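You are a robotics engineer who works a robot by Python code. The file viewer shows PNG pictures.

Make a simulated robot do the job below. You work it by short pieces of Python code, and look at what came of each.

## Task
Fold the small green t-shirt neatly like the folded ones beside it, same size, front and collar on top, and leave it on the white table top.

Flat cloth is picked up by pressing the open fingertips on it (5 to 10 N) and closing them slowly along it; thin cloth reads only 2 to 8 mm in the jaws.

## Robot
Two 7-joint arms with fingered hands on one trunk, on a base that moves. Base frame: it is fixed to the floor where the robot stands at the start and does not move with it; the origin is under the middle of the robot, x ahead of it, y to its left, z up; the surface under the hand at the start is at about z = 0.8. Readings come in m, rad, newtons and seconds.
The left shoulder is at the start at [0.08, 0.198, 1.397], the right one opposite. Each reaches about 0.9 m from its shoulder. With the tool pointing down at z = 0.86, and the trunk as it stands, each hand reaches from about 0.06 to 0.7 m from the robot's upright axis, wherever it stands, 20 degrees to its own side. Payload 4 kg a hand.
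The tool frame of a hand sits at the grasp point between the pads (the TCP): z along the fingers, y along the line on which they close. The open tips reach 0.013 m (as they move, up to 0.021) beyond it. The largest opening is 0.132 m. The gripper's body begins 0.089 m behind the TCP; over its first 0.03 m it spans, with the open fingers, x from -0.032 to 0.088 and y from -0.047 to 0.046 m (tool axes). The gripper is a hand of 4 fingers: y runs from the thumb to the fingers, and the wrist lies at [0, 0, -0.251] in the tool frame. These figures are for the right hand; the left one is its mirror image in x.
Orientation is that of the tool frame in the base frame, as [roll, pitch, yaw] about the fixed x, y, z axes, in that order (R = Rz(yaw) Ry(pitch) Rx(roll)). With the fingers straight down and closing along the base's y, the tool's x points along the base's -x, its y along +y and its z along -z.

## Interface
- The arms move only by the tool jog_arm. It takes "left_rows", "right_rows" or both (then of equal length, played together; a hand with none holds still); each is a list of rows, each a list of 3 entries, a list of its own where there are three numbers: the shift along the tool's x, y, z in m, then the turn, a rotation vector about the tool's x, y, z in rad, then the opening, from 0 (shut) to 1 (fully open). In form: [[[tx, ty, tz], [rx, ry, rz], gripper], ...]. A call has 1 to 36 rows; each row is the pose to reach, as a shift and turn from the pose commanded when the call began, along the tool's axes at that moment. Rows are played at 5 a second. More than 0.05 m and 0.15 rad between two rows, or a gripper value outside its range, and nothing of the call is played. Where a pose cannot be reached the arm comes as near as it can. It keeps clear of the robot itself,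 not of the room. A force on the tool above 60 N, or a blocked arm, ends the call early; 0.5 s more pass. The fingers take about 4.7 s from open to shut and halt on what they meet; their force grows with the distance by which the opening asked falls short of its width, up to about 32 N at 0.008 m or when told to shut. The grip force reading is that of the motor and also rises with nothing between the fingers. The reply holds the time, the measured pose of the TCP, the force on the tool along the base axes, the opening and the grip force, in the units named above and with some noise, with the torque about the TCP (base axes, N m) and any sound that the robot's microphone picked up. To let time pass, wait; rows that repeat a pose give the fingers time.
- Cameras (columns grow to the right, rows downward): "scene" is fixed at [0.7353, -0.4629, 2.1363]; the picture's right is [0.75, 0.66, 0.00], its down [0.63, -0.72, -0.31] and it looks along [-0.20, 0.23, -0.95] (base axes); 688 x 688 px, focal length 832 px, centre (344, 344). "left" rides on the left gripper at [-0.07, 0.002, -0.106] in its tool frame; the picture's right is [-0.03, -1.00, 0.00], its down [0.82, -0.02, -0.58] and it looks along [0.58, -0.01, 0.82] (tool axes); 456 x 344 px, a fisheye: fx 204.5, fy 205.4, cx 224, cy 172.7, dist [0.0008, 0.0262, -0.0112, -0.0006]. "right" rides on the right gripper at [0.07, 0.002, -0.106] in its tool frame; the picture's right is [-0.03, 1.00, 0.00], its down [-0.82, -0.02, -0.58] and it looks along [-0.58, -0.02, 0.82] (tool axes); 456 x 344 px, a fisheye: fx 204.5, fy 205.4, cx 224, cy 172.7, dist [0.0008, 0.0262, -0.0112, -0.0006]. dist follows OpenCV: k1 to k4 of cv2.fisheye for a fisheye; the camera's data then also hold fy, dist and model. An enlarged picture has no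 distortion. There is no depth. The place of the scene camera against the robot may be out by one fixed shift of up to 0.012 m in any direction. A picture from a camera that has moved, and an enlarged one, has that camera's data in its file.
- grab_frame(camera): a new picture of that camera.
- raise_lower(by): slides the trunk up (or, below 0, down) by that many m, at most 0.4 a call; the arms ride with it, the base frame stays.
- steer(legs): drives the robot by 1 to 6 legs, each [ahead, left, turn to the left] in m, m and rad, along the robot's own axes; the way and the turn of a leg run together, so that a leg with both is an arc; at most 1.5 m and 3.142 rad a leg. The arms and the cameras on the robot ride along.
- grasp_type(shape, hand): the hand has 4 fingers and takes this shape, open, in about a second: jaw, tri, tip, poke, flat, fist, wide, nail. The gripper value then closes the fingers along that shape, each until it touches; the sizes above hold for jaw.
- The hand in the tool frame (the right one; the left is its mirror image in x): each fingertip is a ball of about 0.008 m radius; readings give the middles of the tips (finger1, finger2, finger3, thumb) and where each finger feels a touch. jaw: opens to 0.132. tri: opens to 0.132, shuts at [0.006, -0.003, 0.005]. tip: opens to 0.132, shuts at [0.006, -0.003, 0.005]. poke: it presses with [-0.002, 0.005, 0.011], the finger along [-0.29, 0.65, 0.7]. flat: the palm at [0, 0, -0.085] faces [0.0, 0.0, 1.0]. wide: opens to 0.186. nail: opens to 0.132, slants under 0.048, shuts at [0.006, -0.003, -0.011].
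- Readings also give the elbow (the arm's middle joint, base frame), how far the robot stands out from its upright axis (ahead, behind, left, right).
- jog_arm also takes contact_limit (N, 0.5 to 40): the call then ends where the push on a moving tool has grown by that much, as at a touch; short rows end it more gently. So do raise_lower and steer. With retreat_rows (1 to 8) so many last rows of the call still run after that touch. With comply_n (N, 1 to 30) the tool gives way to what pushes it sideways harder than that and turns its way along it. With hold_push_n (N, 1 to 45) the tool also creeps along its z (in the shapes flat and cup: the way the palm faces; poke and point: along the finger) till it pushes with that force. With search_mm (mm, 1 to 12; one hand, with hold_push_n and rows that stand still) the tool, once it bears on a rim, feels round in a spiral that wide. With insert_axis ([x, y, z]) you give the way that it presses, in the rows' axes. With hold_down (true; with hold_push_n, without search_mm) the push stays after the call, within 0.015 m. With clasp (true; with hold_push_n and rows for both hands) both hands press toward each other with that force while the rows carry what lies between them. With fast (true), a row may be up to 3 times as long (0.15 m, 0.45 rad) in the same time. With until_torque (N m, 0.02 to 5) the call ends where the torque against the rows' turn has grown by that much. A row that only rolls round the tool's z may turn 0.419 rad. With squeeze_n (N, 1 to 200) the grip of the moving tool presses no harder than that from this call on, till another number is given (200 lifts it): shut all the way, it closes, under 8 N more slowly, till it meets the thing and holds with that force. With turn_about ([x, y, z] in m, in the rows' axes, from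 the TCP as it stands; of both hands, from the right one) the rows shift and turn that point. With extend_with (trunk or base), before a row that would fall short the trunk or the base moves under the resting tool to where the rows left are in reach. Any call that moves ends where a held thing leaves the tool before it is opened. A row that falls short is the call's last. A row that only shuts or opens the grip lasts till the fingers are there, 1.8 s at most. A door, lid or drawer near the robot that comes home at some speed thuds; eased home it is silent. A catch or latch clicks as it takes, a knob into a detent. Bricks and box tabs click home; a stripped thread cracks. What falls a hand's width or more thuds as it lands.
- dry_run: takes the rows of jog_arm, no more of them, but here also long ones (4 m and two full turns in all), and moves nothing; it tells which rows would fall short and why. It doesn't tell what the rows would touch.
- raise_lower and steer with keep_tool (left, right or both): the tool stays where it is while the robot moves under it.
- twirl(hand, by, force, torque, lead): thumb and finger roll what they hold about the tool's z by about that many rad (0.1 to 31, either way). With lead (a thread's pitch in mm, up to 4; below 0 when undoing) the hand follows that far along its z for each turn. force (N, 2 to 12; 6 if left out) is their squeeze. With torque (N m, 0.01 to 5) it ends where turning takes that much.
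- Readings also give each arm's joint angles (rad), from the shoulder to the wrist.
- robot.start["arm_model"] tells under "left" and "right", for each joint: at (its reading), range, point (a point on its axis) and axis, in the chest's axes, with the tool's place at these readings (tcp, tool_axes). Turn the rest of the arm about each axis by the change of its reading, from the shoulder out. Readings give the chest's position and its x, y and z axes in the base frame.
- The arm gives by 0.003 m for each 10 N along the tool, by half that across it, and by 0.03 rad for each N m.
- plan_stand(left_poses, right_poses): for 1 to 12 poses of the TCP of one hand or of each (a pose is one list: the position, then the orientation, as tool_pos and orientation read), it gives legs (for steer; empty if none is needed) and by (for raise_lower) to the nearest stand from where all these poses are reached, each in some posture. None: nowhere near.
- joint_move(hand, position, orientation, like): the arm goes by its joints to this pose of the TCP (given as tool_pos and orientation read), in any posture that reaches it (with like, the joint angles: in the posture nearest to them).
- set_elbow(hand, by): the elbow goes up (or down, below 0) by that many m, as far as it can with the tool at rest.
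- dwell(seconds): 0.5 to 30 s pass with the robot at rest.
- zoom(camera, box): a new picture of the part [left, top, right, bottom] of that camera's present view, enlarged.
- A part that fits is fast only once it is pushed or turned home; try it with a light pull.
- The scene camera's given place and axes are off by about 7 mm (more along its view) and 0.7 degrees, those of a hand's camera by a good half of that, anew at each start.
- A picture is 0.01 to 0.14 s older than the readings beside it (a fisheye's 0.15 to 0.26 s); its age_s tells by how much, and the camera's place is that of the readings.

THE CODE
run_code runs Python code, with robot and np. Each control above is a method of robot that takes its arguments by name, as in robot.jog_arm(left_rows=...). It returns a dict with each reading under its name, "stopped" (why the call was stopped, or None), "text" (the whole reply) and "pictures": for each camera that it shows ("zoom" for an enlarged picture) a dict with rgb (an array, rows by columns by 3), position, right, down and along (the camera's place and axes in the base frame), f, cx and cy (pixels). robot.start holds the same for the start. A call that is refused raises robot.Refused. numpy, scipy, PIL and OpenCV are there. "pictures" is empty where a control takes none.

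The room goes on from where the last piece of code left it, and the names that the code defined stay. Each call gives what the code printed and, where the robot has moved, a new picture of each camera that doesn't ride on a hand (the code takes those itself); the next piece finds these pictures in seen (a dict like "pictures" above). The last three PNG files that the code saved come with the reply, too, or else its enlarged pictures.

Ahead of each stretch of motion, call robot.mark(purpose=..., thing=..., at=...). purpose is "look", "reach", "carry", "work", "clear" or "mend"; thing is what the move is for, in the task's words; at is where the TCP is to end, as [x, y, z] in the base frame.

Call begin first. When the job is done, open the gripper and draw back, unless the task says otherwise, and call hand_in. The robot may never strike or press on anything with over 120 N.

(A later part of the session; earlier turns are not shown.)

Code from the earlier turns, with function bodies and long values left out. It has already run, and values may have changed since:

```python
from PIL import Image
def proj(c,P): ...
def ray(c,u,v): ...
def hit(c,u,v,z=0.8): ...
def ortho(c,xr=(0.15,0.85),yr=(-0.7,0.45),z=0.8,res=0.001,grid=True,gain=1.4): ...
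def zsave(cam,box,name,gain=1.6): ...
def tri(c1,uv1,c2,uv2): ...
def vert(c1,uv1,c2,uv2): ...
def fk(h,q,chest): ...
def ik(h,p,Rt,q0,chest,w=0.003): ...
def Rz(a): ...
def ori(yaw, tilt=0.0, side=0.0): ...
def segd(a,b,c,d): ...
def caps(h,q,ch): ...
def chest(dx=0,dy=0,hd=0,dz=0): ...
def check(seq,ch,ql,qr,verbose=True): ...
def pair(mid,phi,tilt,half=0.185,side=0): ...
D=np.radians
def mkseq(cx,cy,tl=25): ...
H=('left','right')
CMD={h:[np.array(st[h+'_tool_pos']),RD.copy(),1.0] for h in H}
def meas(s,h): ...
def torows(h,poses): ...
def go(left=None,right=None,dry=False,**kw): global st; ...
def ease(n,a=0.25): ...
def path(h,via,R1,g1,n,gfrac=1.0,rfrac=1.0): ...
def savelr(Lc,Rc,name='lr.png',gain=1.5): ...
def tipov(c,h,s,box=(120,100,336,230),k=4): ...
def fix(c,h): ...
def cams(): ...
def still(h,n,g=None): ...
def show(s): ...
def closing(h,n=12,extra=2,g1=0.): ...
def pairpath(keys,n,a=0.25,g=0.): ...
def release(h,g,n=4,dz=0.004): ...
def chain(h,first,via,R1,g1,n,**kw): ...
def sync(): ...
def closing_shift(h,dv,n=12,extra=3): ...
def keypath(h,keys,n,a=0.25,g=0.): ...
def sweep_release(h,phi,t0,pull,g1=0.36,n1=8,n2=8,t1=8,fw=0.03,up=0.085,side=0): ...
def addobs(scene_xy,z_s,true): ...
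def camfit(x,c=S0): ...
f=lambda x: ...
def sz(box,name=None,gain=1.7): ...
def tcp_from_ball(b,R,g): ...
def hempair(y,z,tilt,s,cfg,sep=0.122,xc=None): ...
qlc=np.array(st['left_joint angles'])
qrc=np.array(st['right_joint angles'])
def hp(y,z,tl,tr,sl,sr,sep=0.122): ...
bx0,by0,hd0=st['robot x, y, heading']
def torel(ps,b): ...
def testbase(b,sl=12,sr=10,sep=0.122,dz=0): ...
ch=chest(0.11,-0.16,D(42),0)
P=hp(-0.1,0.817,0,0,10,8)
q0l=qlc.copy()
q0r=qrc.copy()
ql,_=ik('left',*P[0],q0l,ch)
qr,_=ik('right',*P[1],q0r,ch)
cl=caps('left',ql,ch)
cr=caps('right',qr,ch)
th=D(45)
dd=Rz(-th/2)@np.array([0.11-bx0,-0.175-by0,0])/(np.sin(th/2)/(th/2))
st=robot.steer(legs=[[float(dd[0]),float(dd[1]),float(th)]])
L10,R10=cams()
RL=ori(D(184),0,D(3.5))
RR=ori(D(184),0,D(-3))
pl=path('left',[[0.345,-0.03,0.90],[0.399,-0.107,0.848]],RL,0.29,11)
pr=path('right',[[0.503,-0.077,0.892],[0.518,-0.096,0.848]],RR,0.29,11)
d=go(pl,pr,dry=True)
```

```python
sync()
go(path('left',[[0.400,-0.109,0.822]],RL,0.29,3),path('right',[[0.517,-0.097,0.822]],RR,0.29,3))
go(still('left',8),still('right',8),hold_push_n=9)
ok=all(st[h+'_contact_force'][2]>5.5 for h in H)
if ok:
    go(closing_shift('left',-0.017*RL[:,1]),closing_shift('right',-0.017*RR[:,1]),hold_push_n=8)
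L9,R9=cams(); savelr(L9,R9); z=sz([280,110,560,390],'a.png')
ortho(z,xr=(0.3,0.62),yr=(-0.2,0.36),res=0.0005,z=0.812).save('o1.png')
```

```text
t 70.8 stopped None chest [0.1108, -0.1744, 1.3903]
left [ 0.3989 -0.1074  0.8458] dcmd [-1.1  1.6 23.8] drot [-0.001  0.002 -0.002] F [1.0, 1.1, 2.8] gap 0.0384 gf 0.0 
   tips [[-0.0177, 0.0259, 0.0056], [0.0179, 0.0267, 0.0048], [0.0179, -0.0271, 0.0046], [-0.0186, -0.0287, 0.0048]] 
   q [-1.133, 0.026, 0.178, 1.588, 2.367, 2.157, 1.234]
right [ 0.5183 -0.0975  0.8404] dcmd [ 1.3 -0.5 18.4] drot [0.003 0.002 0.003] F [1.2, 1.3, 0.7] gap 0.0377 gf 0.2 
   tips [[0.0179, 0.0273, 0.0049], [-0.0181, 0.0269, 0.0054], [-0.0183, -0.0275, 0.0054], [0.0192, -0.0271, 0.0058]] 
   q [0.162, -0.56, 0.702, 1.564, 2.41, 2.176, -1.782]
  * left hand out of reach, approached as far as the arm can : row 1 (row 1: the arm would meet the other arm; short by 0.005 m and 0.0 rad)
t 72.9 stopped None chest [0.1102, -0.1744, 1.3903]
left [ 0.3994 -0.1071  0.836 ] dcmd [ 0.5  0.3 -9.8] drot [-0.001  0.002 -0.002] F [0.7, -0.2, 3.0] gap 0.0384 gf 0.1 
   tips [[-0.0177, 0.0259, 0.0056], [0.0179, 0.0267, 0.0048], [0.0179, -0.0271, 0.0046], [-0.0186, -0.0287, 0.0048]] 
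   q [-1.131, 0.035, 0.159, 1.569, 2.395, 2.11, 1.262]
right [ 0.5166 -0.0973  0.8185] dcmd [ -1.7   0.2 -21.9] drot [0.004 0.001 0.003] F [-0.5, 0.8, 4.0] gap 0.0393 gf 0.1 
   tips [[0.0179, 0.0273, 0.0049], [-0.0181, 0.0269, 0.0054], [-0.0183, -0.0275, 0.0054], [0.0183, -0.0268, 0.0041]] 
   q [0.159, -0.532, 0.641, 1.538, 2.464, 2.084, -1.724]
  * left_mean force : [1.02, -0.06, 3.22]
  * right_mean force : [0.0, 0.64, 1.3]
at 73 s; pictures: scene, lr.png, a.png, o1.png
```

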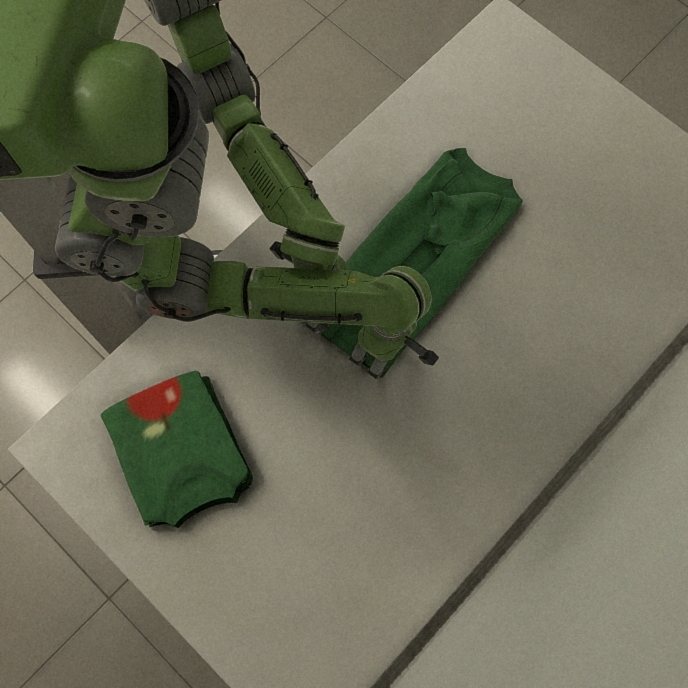

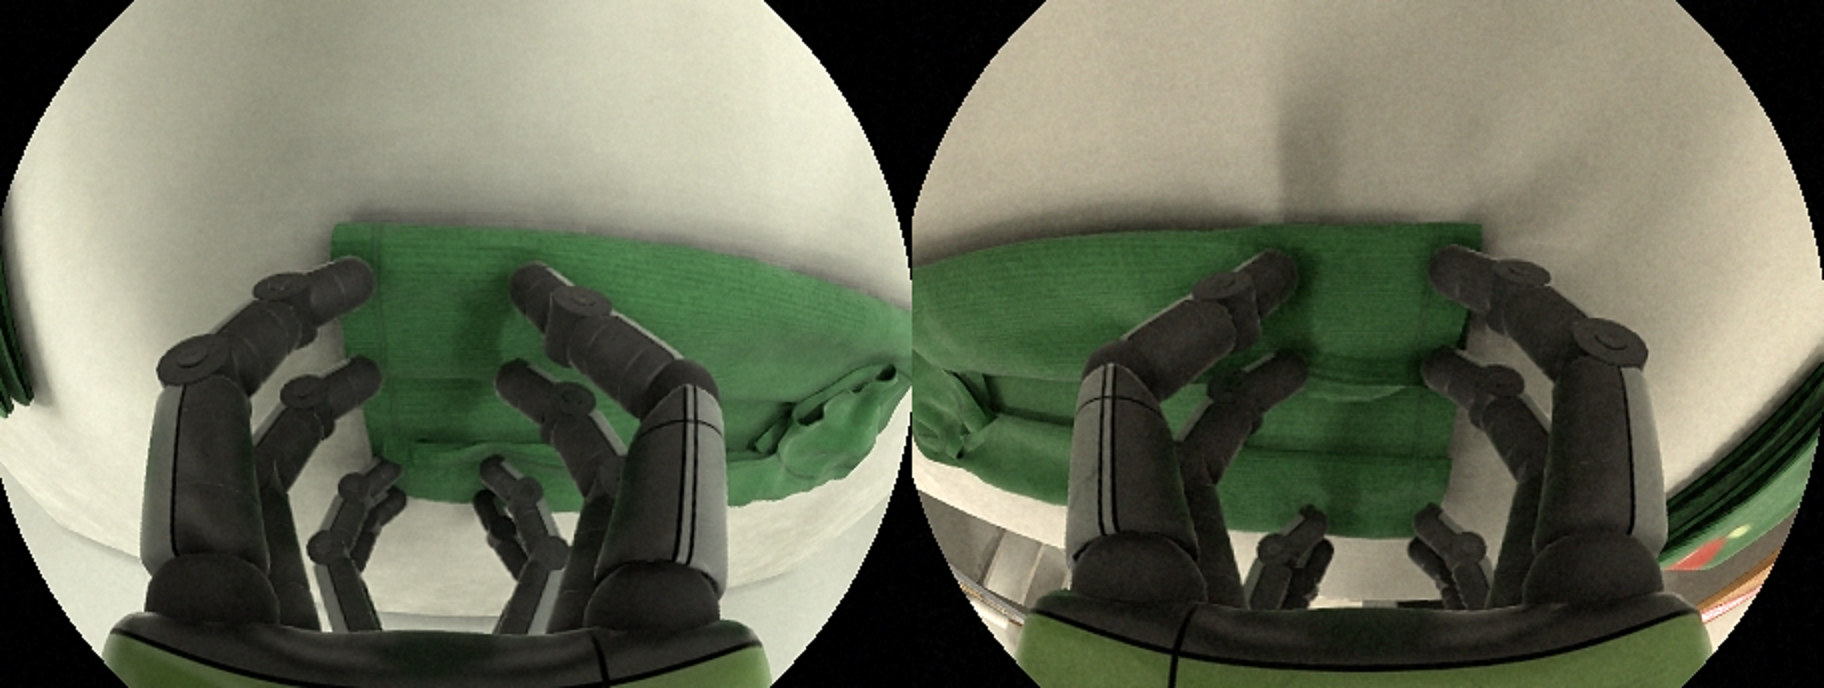

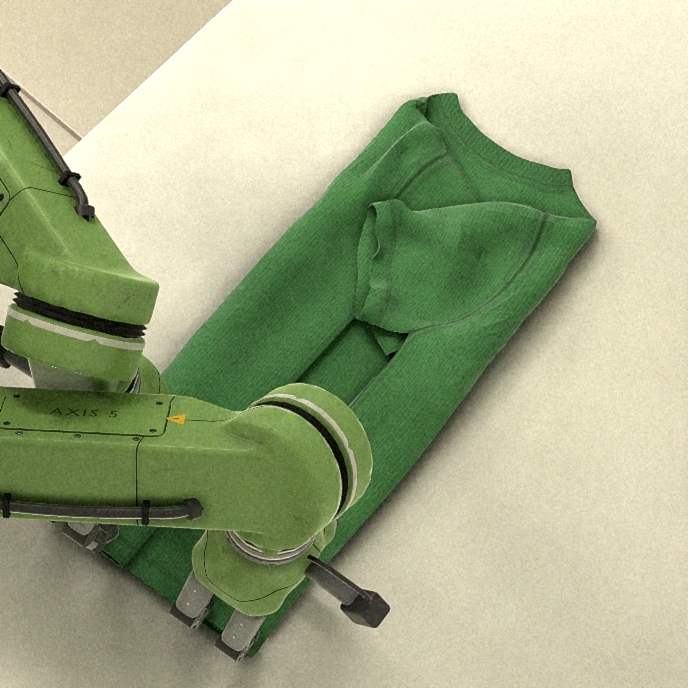

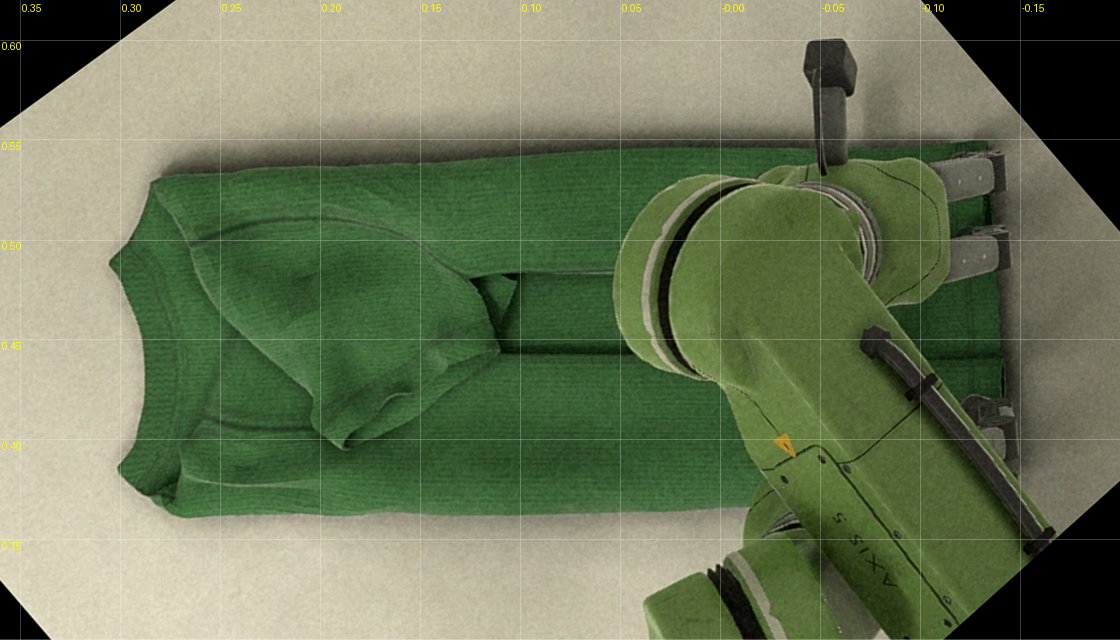

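```python
sync()
for side,tl in ((3.5,0),(5.5,-1.0),(7,-1.5),(7,-3),(10,-2)):
    Rt=ori(D(184),D(tl),D(side))
    pl=path('left',[[0.400,-0.108,0.816]],Rt,0.29,4)
    s=robot.dry_run(left_rows=torows('left',pl),right_rows=torows('right',still('right',4)))
    print(side,tl,' / '.join(t for t in s['text'].split('\n') if 'right fingertips' not in t))
```

```text
3.5 0 left hand would fall short: row 2, 3, 4 (row 2: the arm would meet the other arm; short by 0.008 m and 0.0 rad; the last pose is in reach with the trunk moved by -0.05 m; with extend_with the robot looks for a place from which the rows are in reach) / left fingertips at the last pose, as now bent (base frame): [[0.384, -0.136, 0.809], [0.42, -0.133, 0.812], [0.416, -0.079, 0.812], [0.38, -0.081, 0.809]]
5.5 -1.0 left hand would fall short: row 3, 4 (row 3: the arm would meet the other arm; short by 0.008 m and 0.017 rad; another posture of the arm reaches the last pose; with extend_with the robot looks for a place from which the rows are in reach) / left fingertips at the last pose, as now bent (base frame): [[0.384, -0.136, 0.809], [0.42, -0.133, 0.813], [0.416, -0.079, 0.812], [0.381, -0.081, 0.808]]
7 -1.5 every row is in reach / left fingertips at the last pose, as now bent (base frame): [[0.385, -0.136, 0.809], [0.42, -0.133, 0.813], [0.417, -0.079, 0.812], [0.381, -0.081, 0.808]]
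7 -3 every row is in reach / left fingertips at the last pose, as now bent (base frame): [[0.385, -0.136, 0.81], [0.42, -0.133, 0.814], [0.417, -0.079, 0.811], [0.381, -0.081, 0.807]]
10 -2 every row is in reach / left fingertips at the last pose, as now bent (base frame): [[0.385, -0.136, 0.808], [0.42, -0.133, 0.815], [0.417, -0.079, 0.813], [0.381, -0.081, 0.807]]
at 73 s; pictures: scene
```

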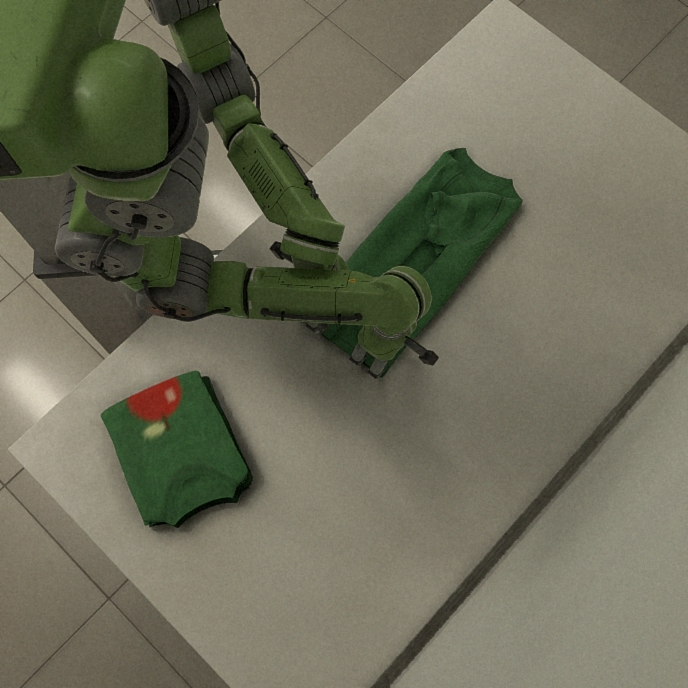

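```python
RL=ori(D(184),D(-1.5),D(7.5))
go(path('left',[[0.400,-0.108,0.8215]],RL,0.29,4),None)
go(still('left',7),still('right',7),hold_push_n=9)
L9,R9=cams(); savelr(L9,R9)
```

```text
t 75.3 stopped None chest [0.11, -0.1745, 1.3903]
left [ 0.4    -0.1072  0.8214] dcmd [ 0.   0.8 -0.1] drot [-0.    -0.    -0.003] F [1.7, 1.7, 5.8] gap 0.0377 gf 0.1 
   tips [[-0.0177, 0.0259, 0.0056], [0.0179, 0.0267, 0.0048], [0.0179, -0.0271, 0.0046], [-0.0185, -0.0274, 0.0048]] 
   q [-1.134, -0.005, 0.124, 1.606, 2.48, 1.943, 1.358]
right [ 0.5165 -0.0973  0.8186] dcmd [-0.1  0.   0.1] drot [0.004 0.001 0.003] F [-0.4, 0.7, 4.0] gap 0.0384 gf 0.1 
   tips [[0.0179, 0.0273, 0.0049], [-0.0181, 0.0269, 0.0054], [-0.0183, -0.0275, 0.0054], [0.0183, -0.0268, 0.0041]] 
   q [0.157, -0.532, 0.641, 1.539, 2.464, 2.084, -1.724]
t 77.0 stopped None chest [0.1092, -0.1747, 1.3903]
left [ 0.3998 -0.1078  0.8206] dcmd [-0.2  0.2 -0.9] drot [-0.    -0.    -0.003] F [0.9, 1.1, 9.0] gap 0.0389 gf 0.1 
   tips [[-0.0177, 0.0259, 0.0056], [0.0179, 0.0267, 0.0048], [0.0179, -0.0271, 0.0046], [-0.0185, -0.0274, 0.0048]] 
   q [-1.136, -0.003, 0.122, 1.602, 2.482, 1.939, 1.361]
right [ 0.5165 -0.0971  0.8181] dcmd [-0.1  0.2 -0.4] drot [ 0.004 -0.003  0.003] F [-1.6, -0.4, 8.7] gap 0.0384 gf 0.1 
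   tips [[0.0179, 0.0273, 0.0049], [-0.0181, 0.0269, 0.0054], [-0.0183, -0.0275, 0.0054], [0.0189, -0.0273, 0.0051]] 
   q [0.155, -0.531, 0.637, 1.538, 2.464, 2.079, -1.719]
  * left_mean force : [0.8, 1.39, 8.31]
  * right_mean force : [-1.23, -0.47, 8.35]
at 77 s; pictures: scene, lr.png
```

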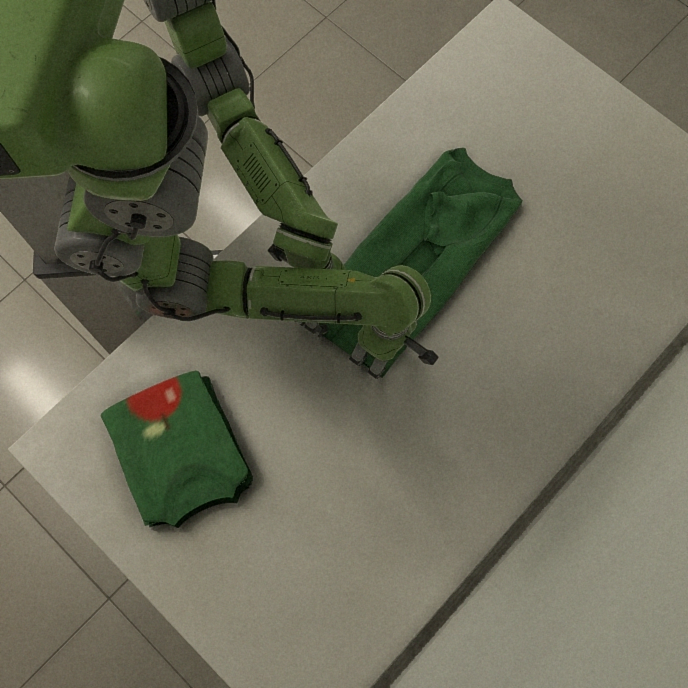

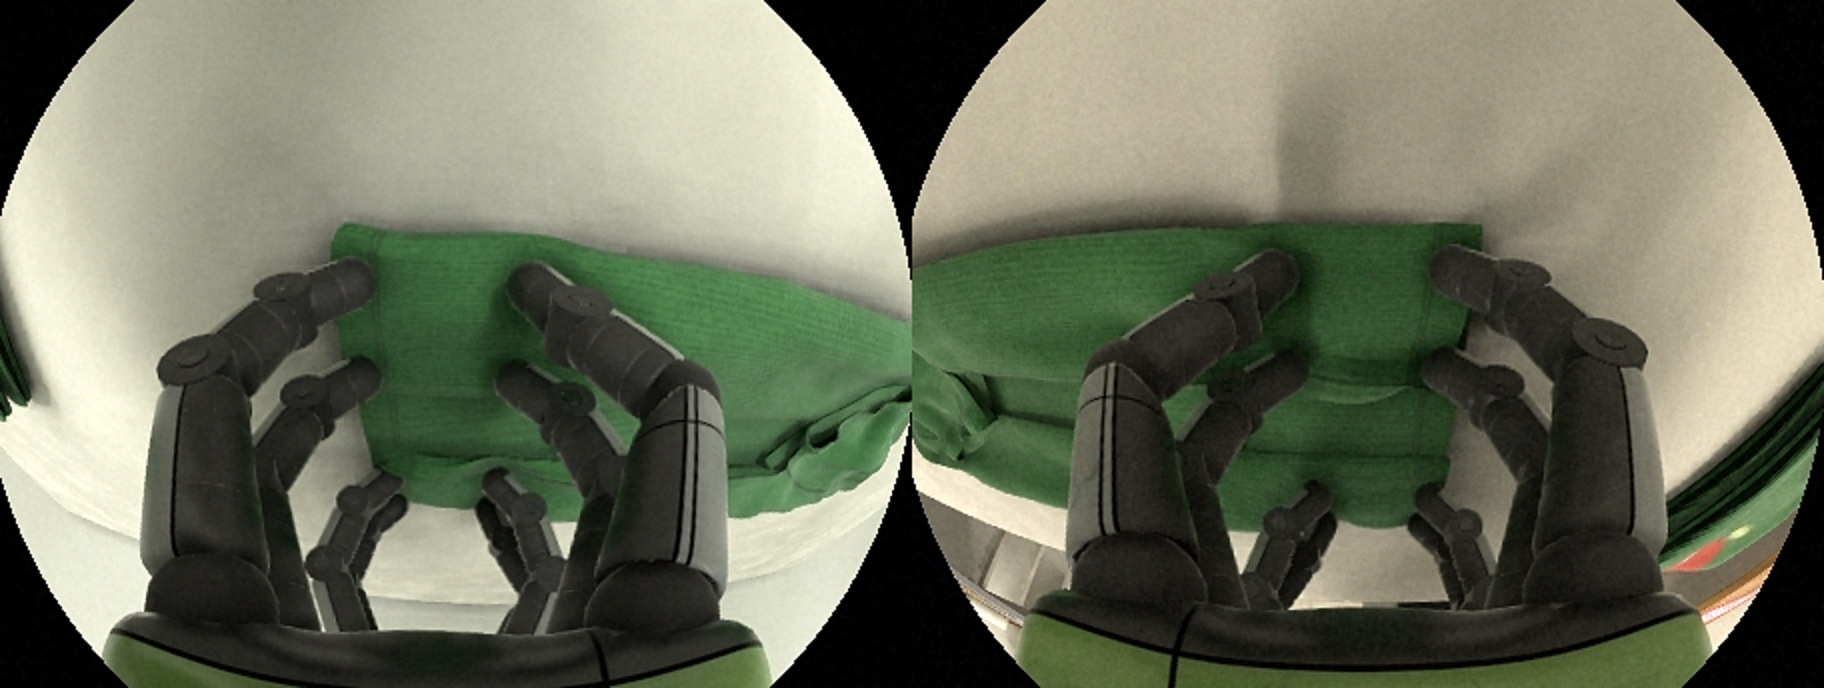

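```python
fwd=np.array([-np.sin(D(4)),np.cos(D(4)),0])
pl,pr=closing_shift('left',0.017*fwd),closing_shift('right',0.017*fwd)
d=go(pl,pr,dry=True)
if 'every row is in reach' in d['text']:
    go(pl,pr,hold_push_n=8.5)
    L9,R9=cams(); savelr(L9,R9); z=sz([280,110,560,390],'a.png')
    ortho(z,xr=(0.3,0.62),yr=(-0.2,0.36),res=0.0005,z=0.812).save('o1.png')
```

```text
every row is in reach
left fingertips at the last pose, as now bent (base frame): [[0.384, -0.119, 0.812], [0.419, -0.116, 0.817], [0.416, -0.062, 0.816], [0.379, -0.065, 0.811]]
right fingertips at the last pose, as now bent (base frame): [[0.535, -0.106, 0.808], [0.499, -0.108, 0.81], [0.495, -0.055, 0.81], [0.532, -0.052, 0.808]]
t 80.2 stopped None chest [0.1096, -0.1752, 1.3903]
left [ 0.3998 -0.0916  0.8176] dcmd [ 1.2 -0.8 -3. ] drot [-0.001 -0.    -0.001] F [0.3, -2.8, 8.2] gap 0.015 gf 32.8 
   tips [[-0.0182, 0.0095, 0.002], [0.0178, 0.0093, 0.0016], [0.0174, -0.0096, 0.0021], [-0.0189, -0.0092, 0.0022]] 
   q [-1.091, -0.021, 0.122, 1.613, 2.498, 1.925, 1.325]
right [ 0.5153 -0.0808  0.8153] dcmd [-0.  -0.7 -2.8] drot [ 0.006 -0.003  0.003] F [-0.4, -0.5, 7.3] gap 0.0138 gf 32.5 
   tips [[0.0188, 0.0076, 0.002], [-0.0174, 0.0085, 0.0022], [-0.0182, -0.0087, 0.0016], [0.019, -0.0091, 0.0025]] 
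   q [0.106, -0.496, 0.625, 1.513, 2.473, 2.07, -1.667]
  * left_mean force : [0.27, -2.71, 7.48]
  * right_mean force : [-0.5, -0.66, 8.07]
at 81 s; pictures: scene, lr.png, a.png, o1.png
```

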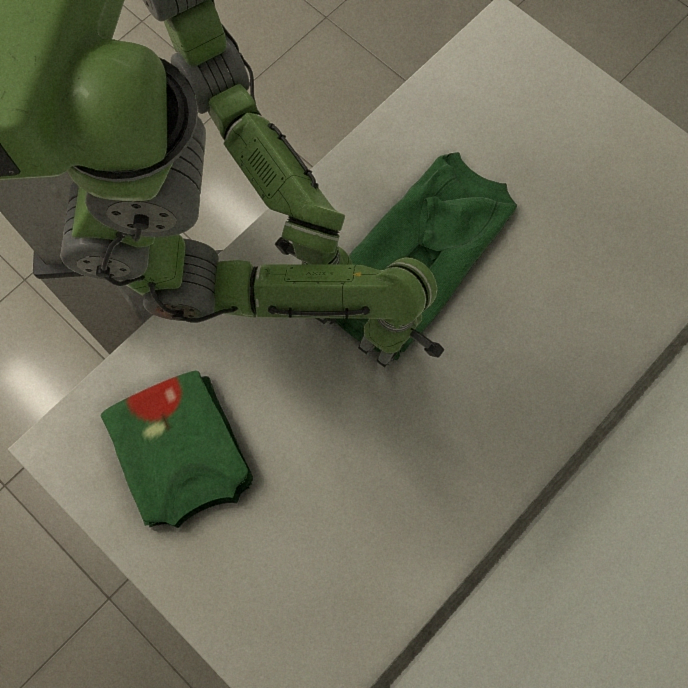

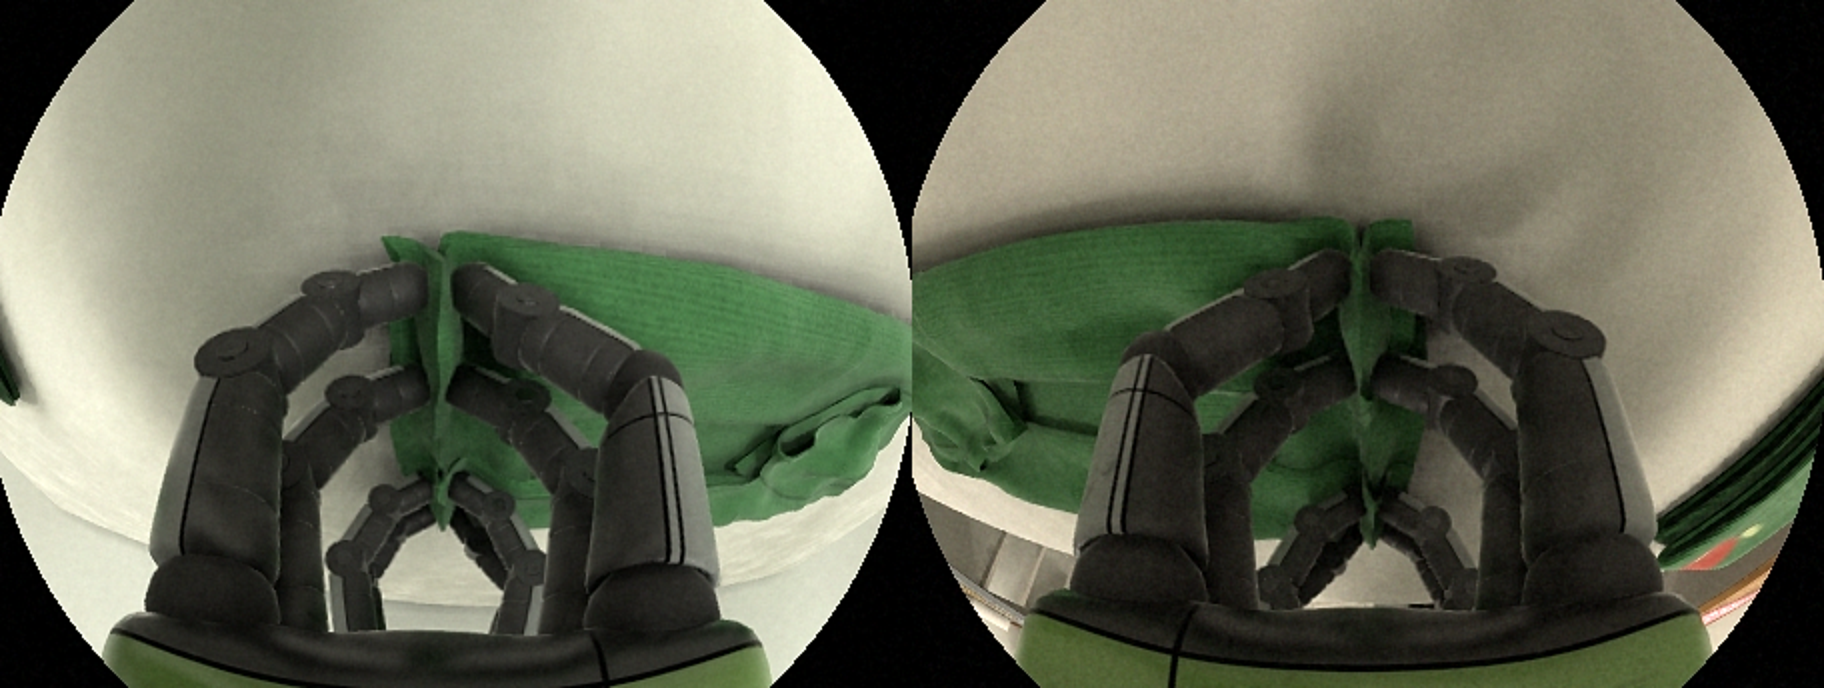

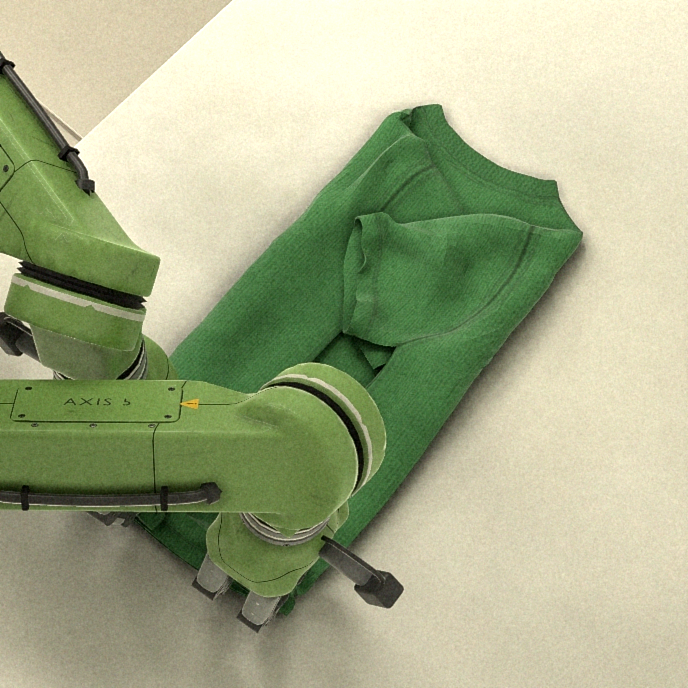

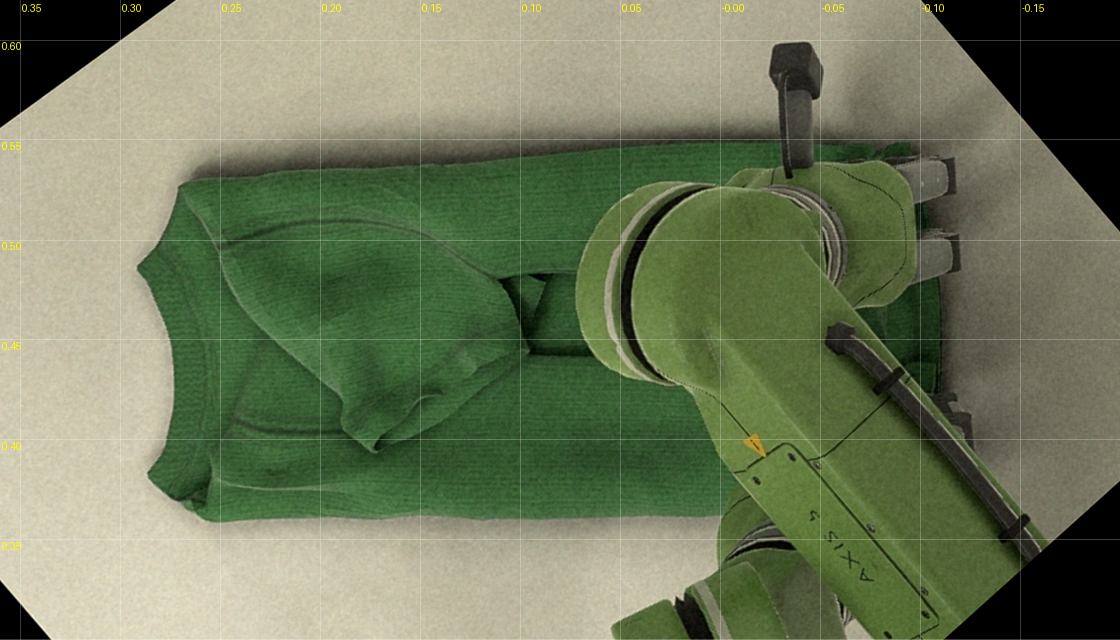

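```python
sync()
def foldkeys(tr_end):
    KL=[[*CMD['left'][0],184,-1.5,7.5],[0.399,-0.055,0.888,183,-6,8],[0.396,0.057,0.936,181.5,-13,8],[0.392,0.163,0.905,180,-21,8],[0.390,0.209,0.855,179,-27,7.5]]
    KR=[[*CMD['right'][0],184,0,-3],[0.5145,-0.047,0.887,183,-2,-3],[0.512,0.061,0.935,181.5,-0.4*tr_end,-3],[0.508,0.162,0.904,180,-0.8*tr_end,-3],[0.506,0.205,0.854,179,-tr_end,-3]]
    return keypath('left',KL,24,0.2),keypath('right',KR,24,0.2)
for tr in (24,18,12,6):
    pl,pr=foldkeys(tr); print(tr); d=go(pl,pr,dry=True)
    if 'every row is in reach' in d['text']: break
if 'every row is in reach' in d['text']:
    robot.mark(purpose='work',thing='small green t-shirt: fold the hem half up to the shoulders',at=[0.506,0.205,0.854])
    go(pl,pr)
    L9,R9=cams(); savelr(L9,R9); z=sz([320,110,560,350],'a.png')
    i1=ortho(L9,xr=(0.32,0.58),yr=(0.02,0.33),res=0.0005,z=0.815); i2=ortho(R9,xr=(0.32,0.58),yr=(0.02,0.33),res=0.0005,z=0.815)
    Image.fromarray(np.hstack([np.array(i1),np.array(i2)])).save('o2.png')
```

```text
24
right hand would fall short: row 20, 21, 22, 23, 24 (row 20: the arm is stretched; short by 0.009 m and 0.017 rad; the last pose is in reach with the trunk moved by -0.1 m; with extend_with the robot looks for a place from which the rows are in reach)
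left fingertips at the last pose, as now bent (base frame): [[0.373, 0.199, 0.854], [0.409, 0.202, 0.858], [0.409, 0.218, 0.85], [0.372, 0.216, 0.845]]
right fingertips at the last pose, as now bent (base frame): [[0.524, 0.197, 0.852], [0.488, 0.198, 0.853], [0.488, 0.214, 0.847], [0.525, 0.212, 0.845]]
18
right hand would fall short: row 22, 23, 24 (row 22: the arm is stretched; short by 0.004 m and 0.0 rad; the last pose is in reach with the trunk moved by -0.15 m; with extend_with the robot looks for a place from which the rows are in reach)
left fingertips at the last pose, as now bent (base frame): [[0.373, 0.199, 0.854], [0.409, 0.202, 0.858], [0.409, 0.218, 0.85], [0.372, 0.216, 0.845]]
right fingertips at the last pose, as now bent (base frame): [[0.524, 0.197, 0.851], [0.488, 0.198, 0.853], [0.488, 0.214, 0.847], [0.525, 0.213, 0.846]]
12
every row is in reach
left fingertips at the last pose, as now bent (base frame): [[0.373, 0.199, 0.854], [0.409, 0.202, 0.858], [0.409, 0.218, 0.85], [0.372, 0.216, 0.845]]
right fingertips at the last pose, as now bent (base frame): [[0.524, 0.197, 0.85], [0.488, 0.198, 0.852], [0.488, 0.214, 0.848], [0.525, 0.213, 0.846]]
t 89.1 stopped None chest [0.1114, -0.1707, 1.3903]
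left [0.3909 0.2104 0.8528] dcmd [ 0.9  1.4 -2.2] drot [ 0.005 -0.     0.002] F [-2.1, 1.5, 3.0] gap 0.014 gf 32.1 
   tips [[-0.018, 0.0102, 0.0033], [0.0177, 0.0096, 0.003], [0.0186, -0.0081, 0.002], [-0.0189, -0.0092, 0.0022]] 
   q [-0.049, 0.211, 0.22, 1.22, 2.716, 2.346, 0.065]
right [0.5057 0.207  0.8509] dcmd [-0.3  2.  -3.1] drot [-0.002 -0.     0.002] F [0.2, 0.7, 0.6] gap 0.0138 gf 31.9 
   tips [[0.0188, 0.0076, 0.002], [-0.0174, 0.0085, 0.0022], [-0.0176, -0.0076, 0.001], [0.0173, -0.0094, 0.0017]] 
   q [-0.396, 0.73, 0.105, 0.588, 2.45, 2.002, -1.033]
at 90 s; pictures: scene, lr.png, a.png, o2.png
```

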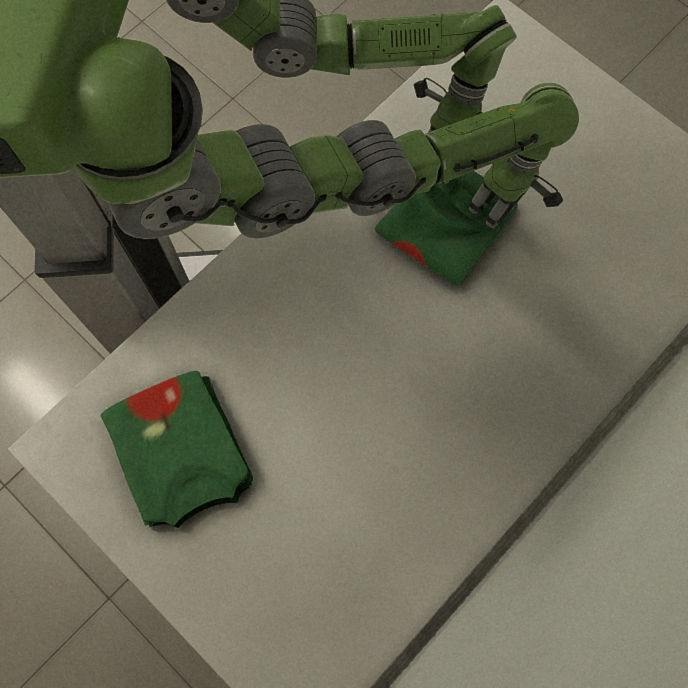

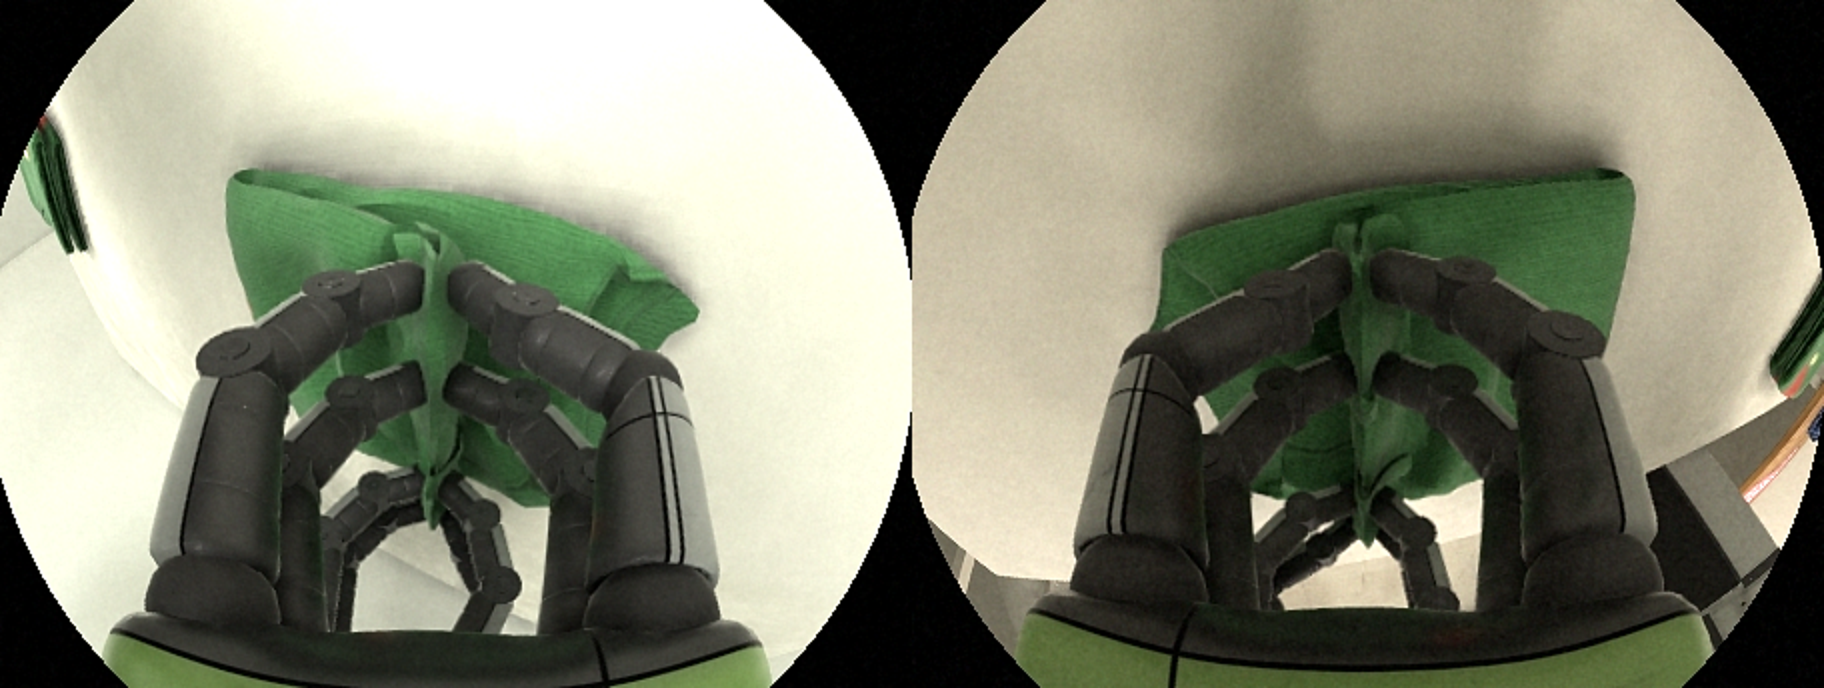

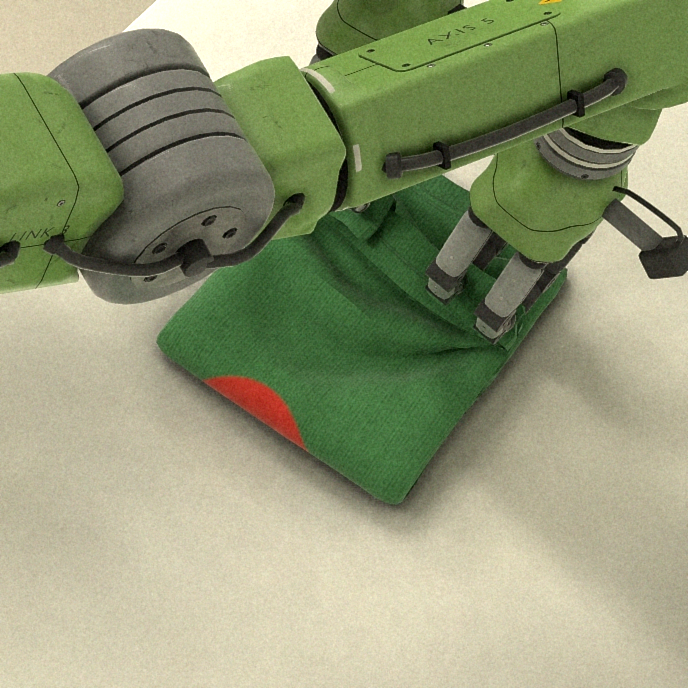

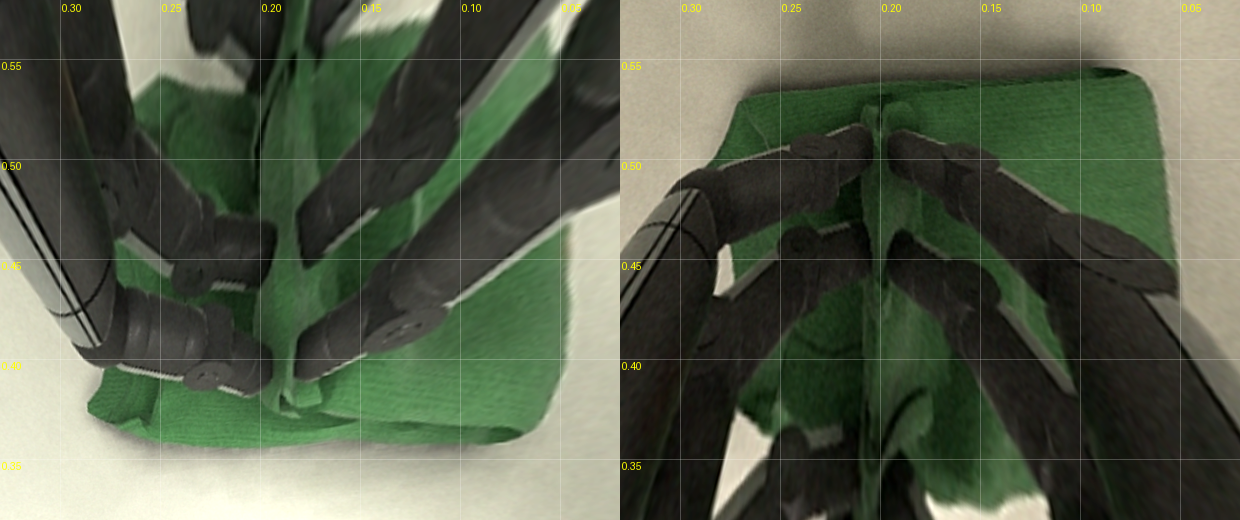

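```python
sync()
def openback(h,t0,side,n=9,g1=0.36,back=0.010):
    p,R,_=CMD[h]; out=[]
    for i in range(n):
        s=(i+1)/n; s2=max(0,s-0.3)/0.7
        out.append((p+np.array([0,-back*s2,0.004*s2]),ori(D(180),D(t0+(12-t0)*s2),D(side)),g1*s))
    return out
pl=openback('left',-27,7.5,11); pr=openback('right',-12,-3,11)
d=go(pl,pr,dry=True)
if 'every row is in reach' in d['text']:
    robot.mark(purpose='clear',thing='small green t-shirt: let go of the hem',at=pr[-1][0].tolist())
    go(pl,pr)
    L9,R9=cams(); savelr(L9,R9); z=sz([360,130,540,310],'a.png')
    ortho(z,xr=(0.32,0.58),yr=(0.02,0.33),res=0.0004,z=0.82).save('o1.png')
```

```text
every row is in reach
left fingertips at the last pose, as now bent (base frame): [[0.373, 0.191, 0.85], [0.409, 0.191, 0.855], [0.409, 0.208, 0.859], [0.372, 0.21, 0.855]]
right fingertips at the last pose, as now bent (base frame): [[0.524, 0.188, 0.851], [0.488, 0.187, 0.852], [0.488, 0.203, 0.856], [0.524, 0.205, 0.854]]
t 95.1 stopped None chest [0.111, -0.1725, 1.3903]
left [0.3911 0.1994 0.8578] dcmd [ 0.2 -1.   1. ] drot [ 0.003  0.002 -0.005] F [0.8, 2.0, 2.3] gap 0.0469 gf 0.1 
   tips [[-0.0185, 0.0322, 0.0053], [0.0183, 0.0305, 0.0051], [0.0169, -0.0317, 0.0049], [-0.0188, -0.0311, 0.0047]] 
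   q [-0.424, -0.101, 0.274, 1.639, 2.344, 1.97, 0.527]
right [0.5055 0.1963 0.855 ] dcmd [-0.2 -0.7  0.1] drot [-0.     0.001  0.   ] F [-0.2, 1.4, 0.3] gap 0.0471 gf 0.0 
   tips [[0.0184, 0.0303, 0.0057], [-0.018, 0.0312, 0.0053], [-0.0178, -0.0313, 0.0051], [0.0186, -0.0318, 0.0052]] 
   q [-0.302, 0.192, 0.328, 1.182, 2.691, 1.866, -1.079]
at 95 s; pictures: scene, lr.png, a.png, o1.png
```

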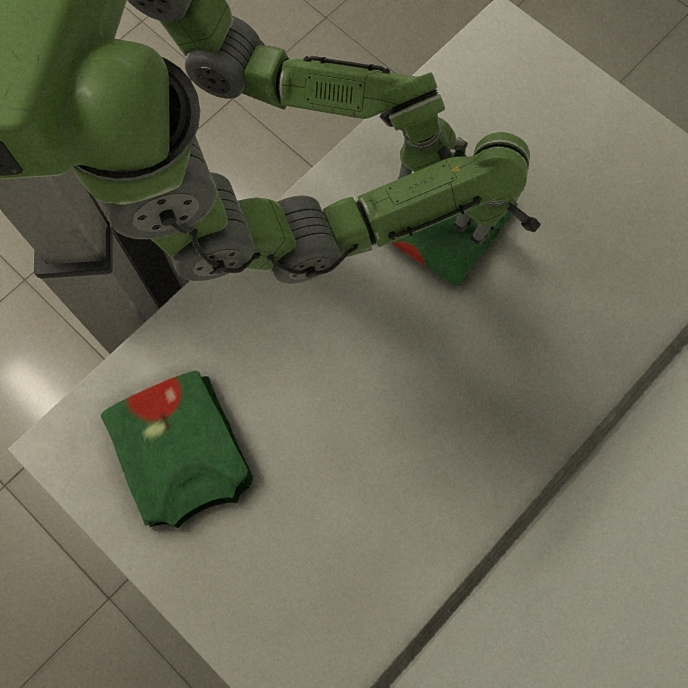

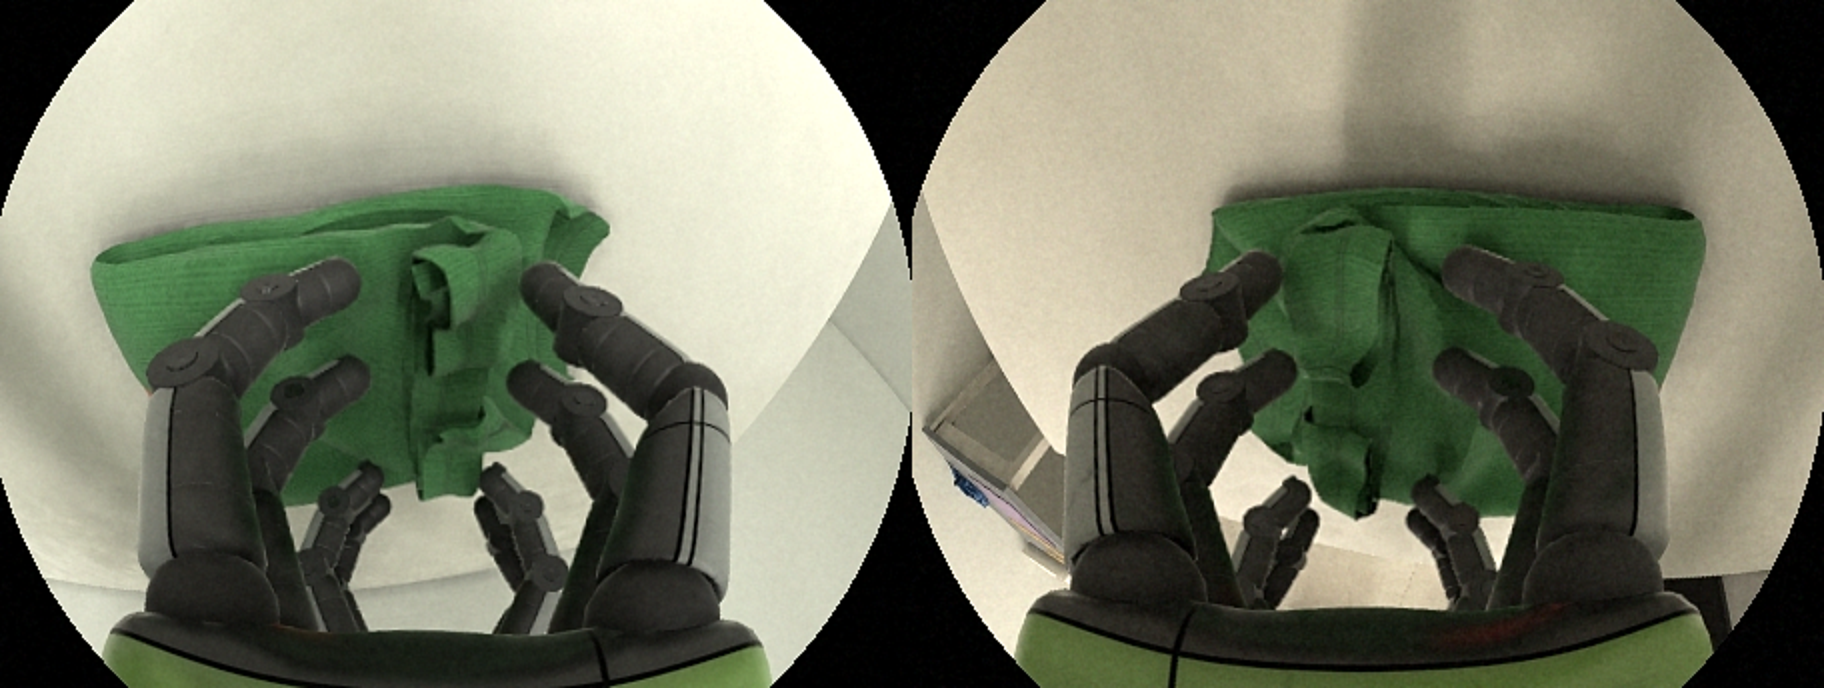

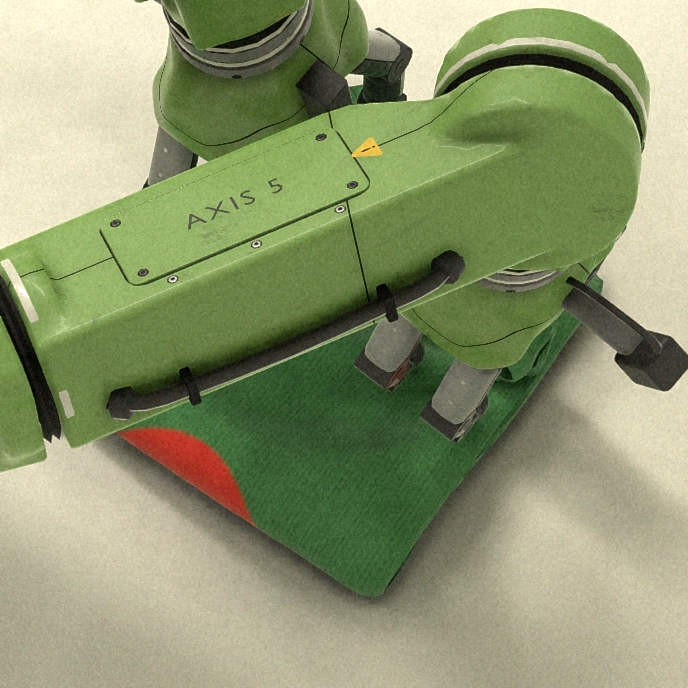

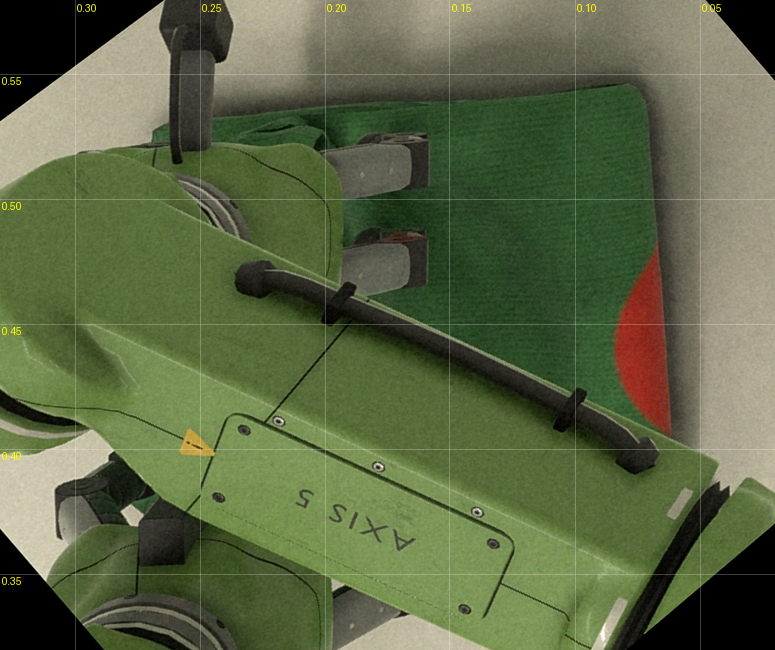

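```python
a=fix(zsave('left',[150,80,320,250],'a.png',1.6),'left')
b=fix(zsave('right',[135,80,305,250],'b.png',2.0),'right')
ims=[np.hstack([np.array(ortho(c,xr=(0.35,0.55),yr=(0.13,0.28),res=0.0005,z=zz,gain=1.8)) for zz in (0.825,0.835,0.845)]) for c in (L9,R9)]
Image.fromarray(np.vstack(ims)).save('o2.png')
```

```text
at 95 s; pictures: a.png, b.png, o2.png
```

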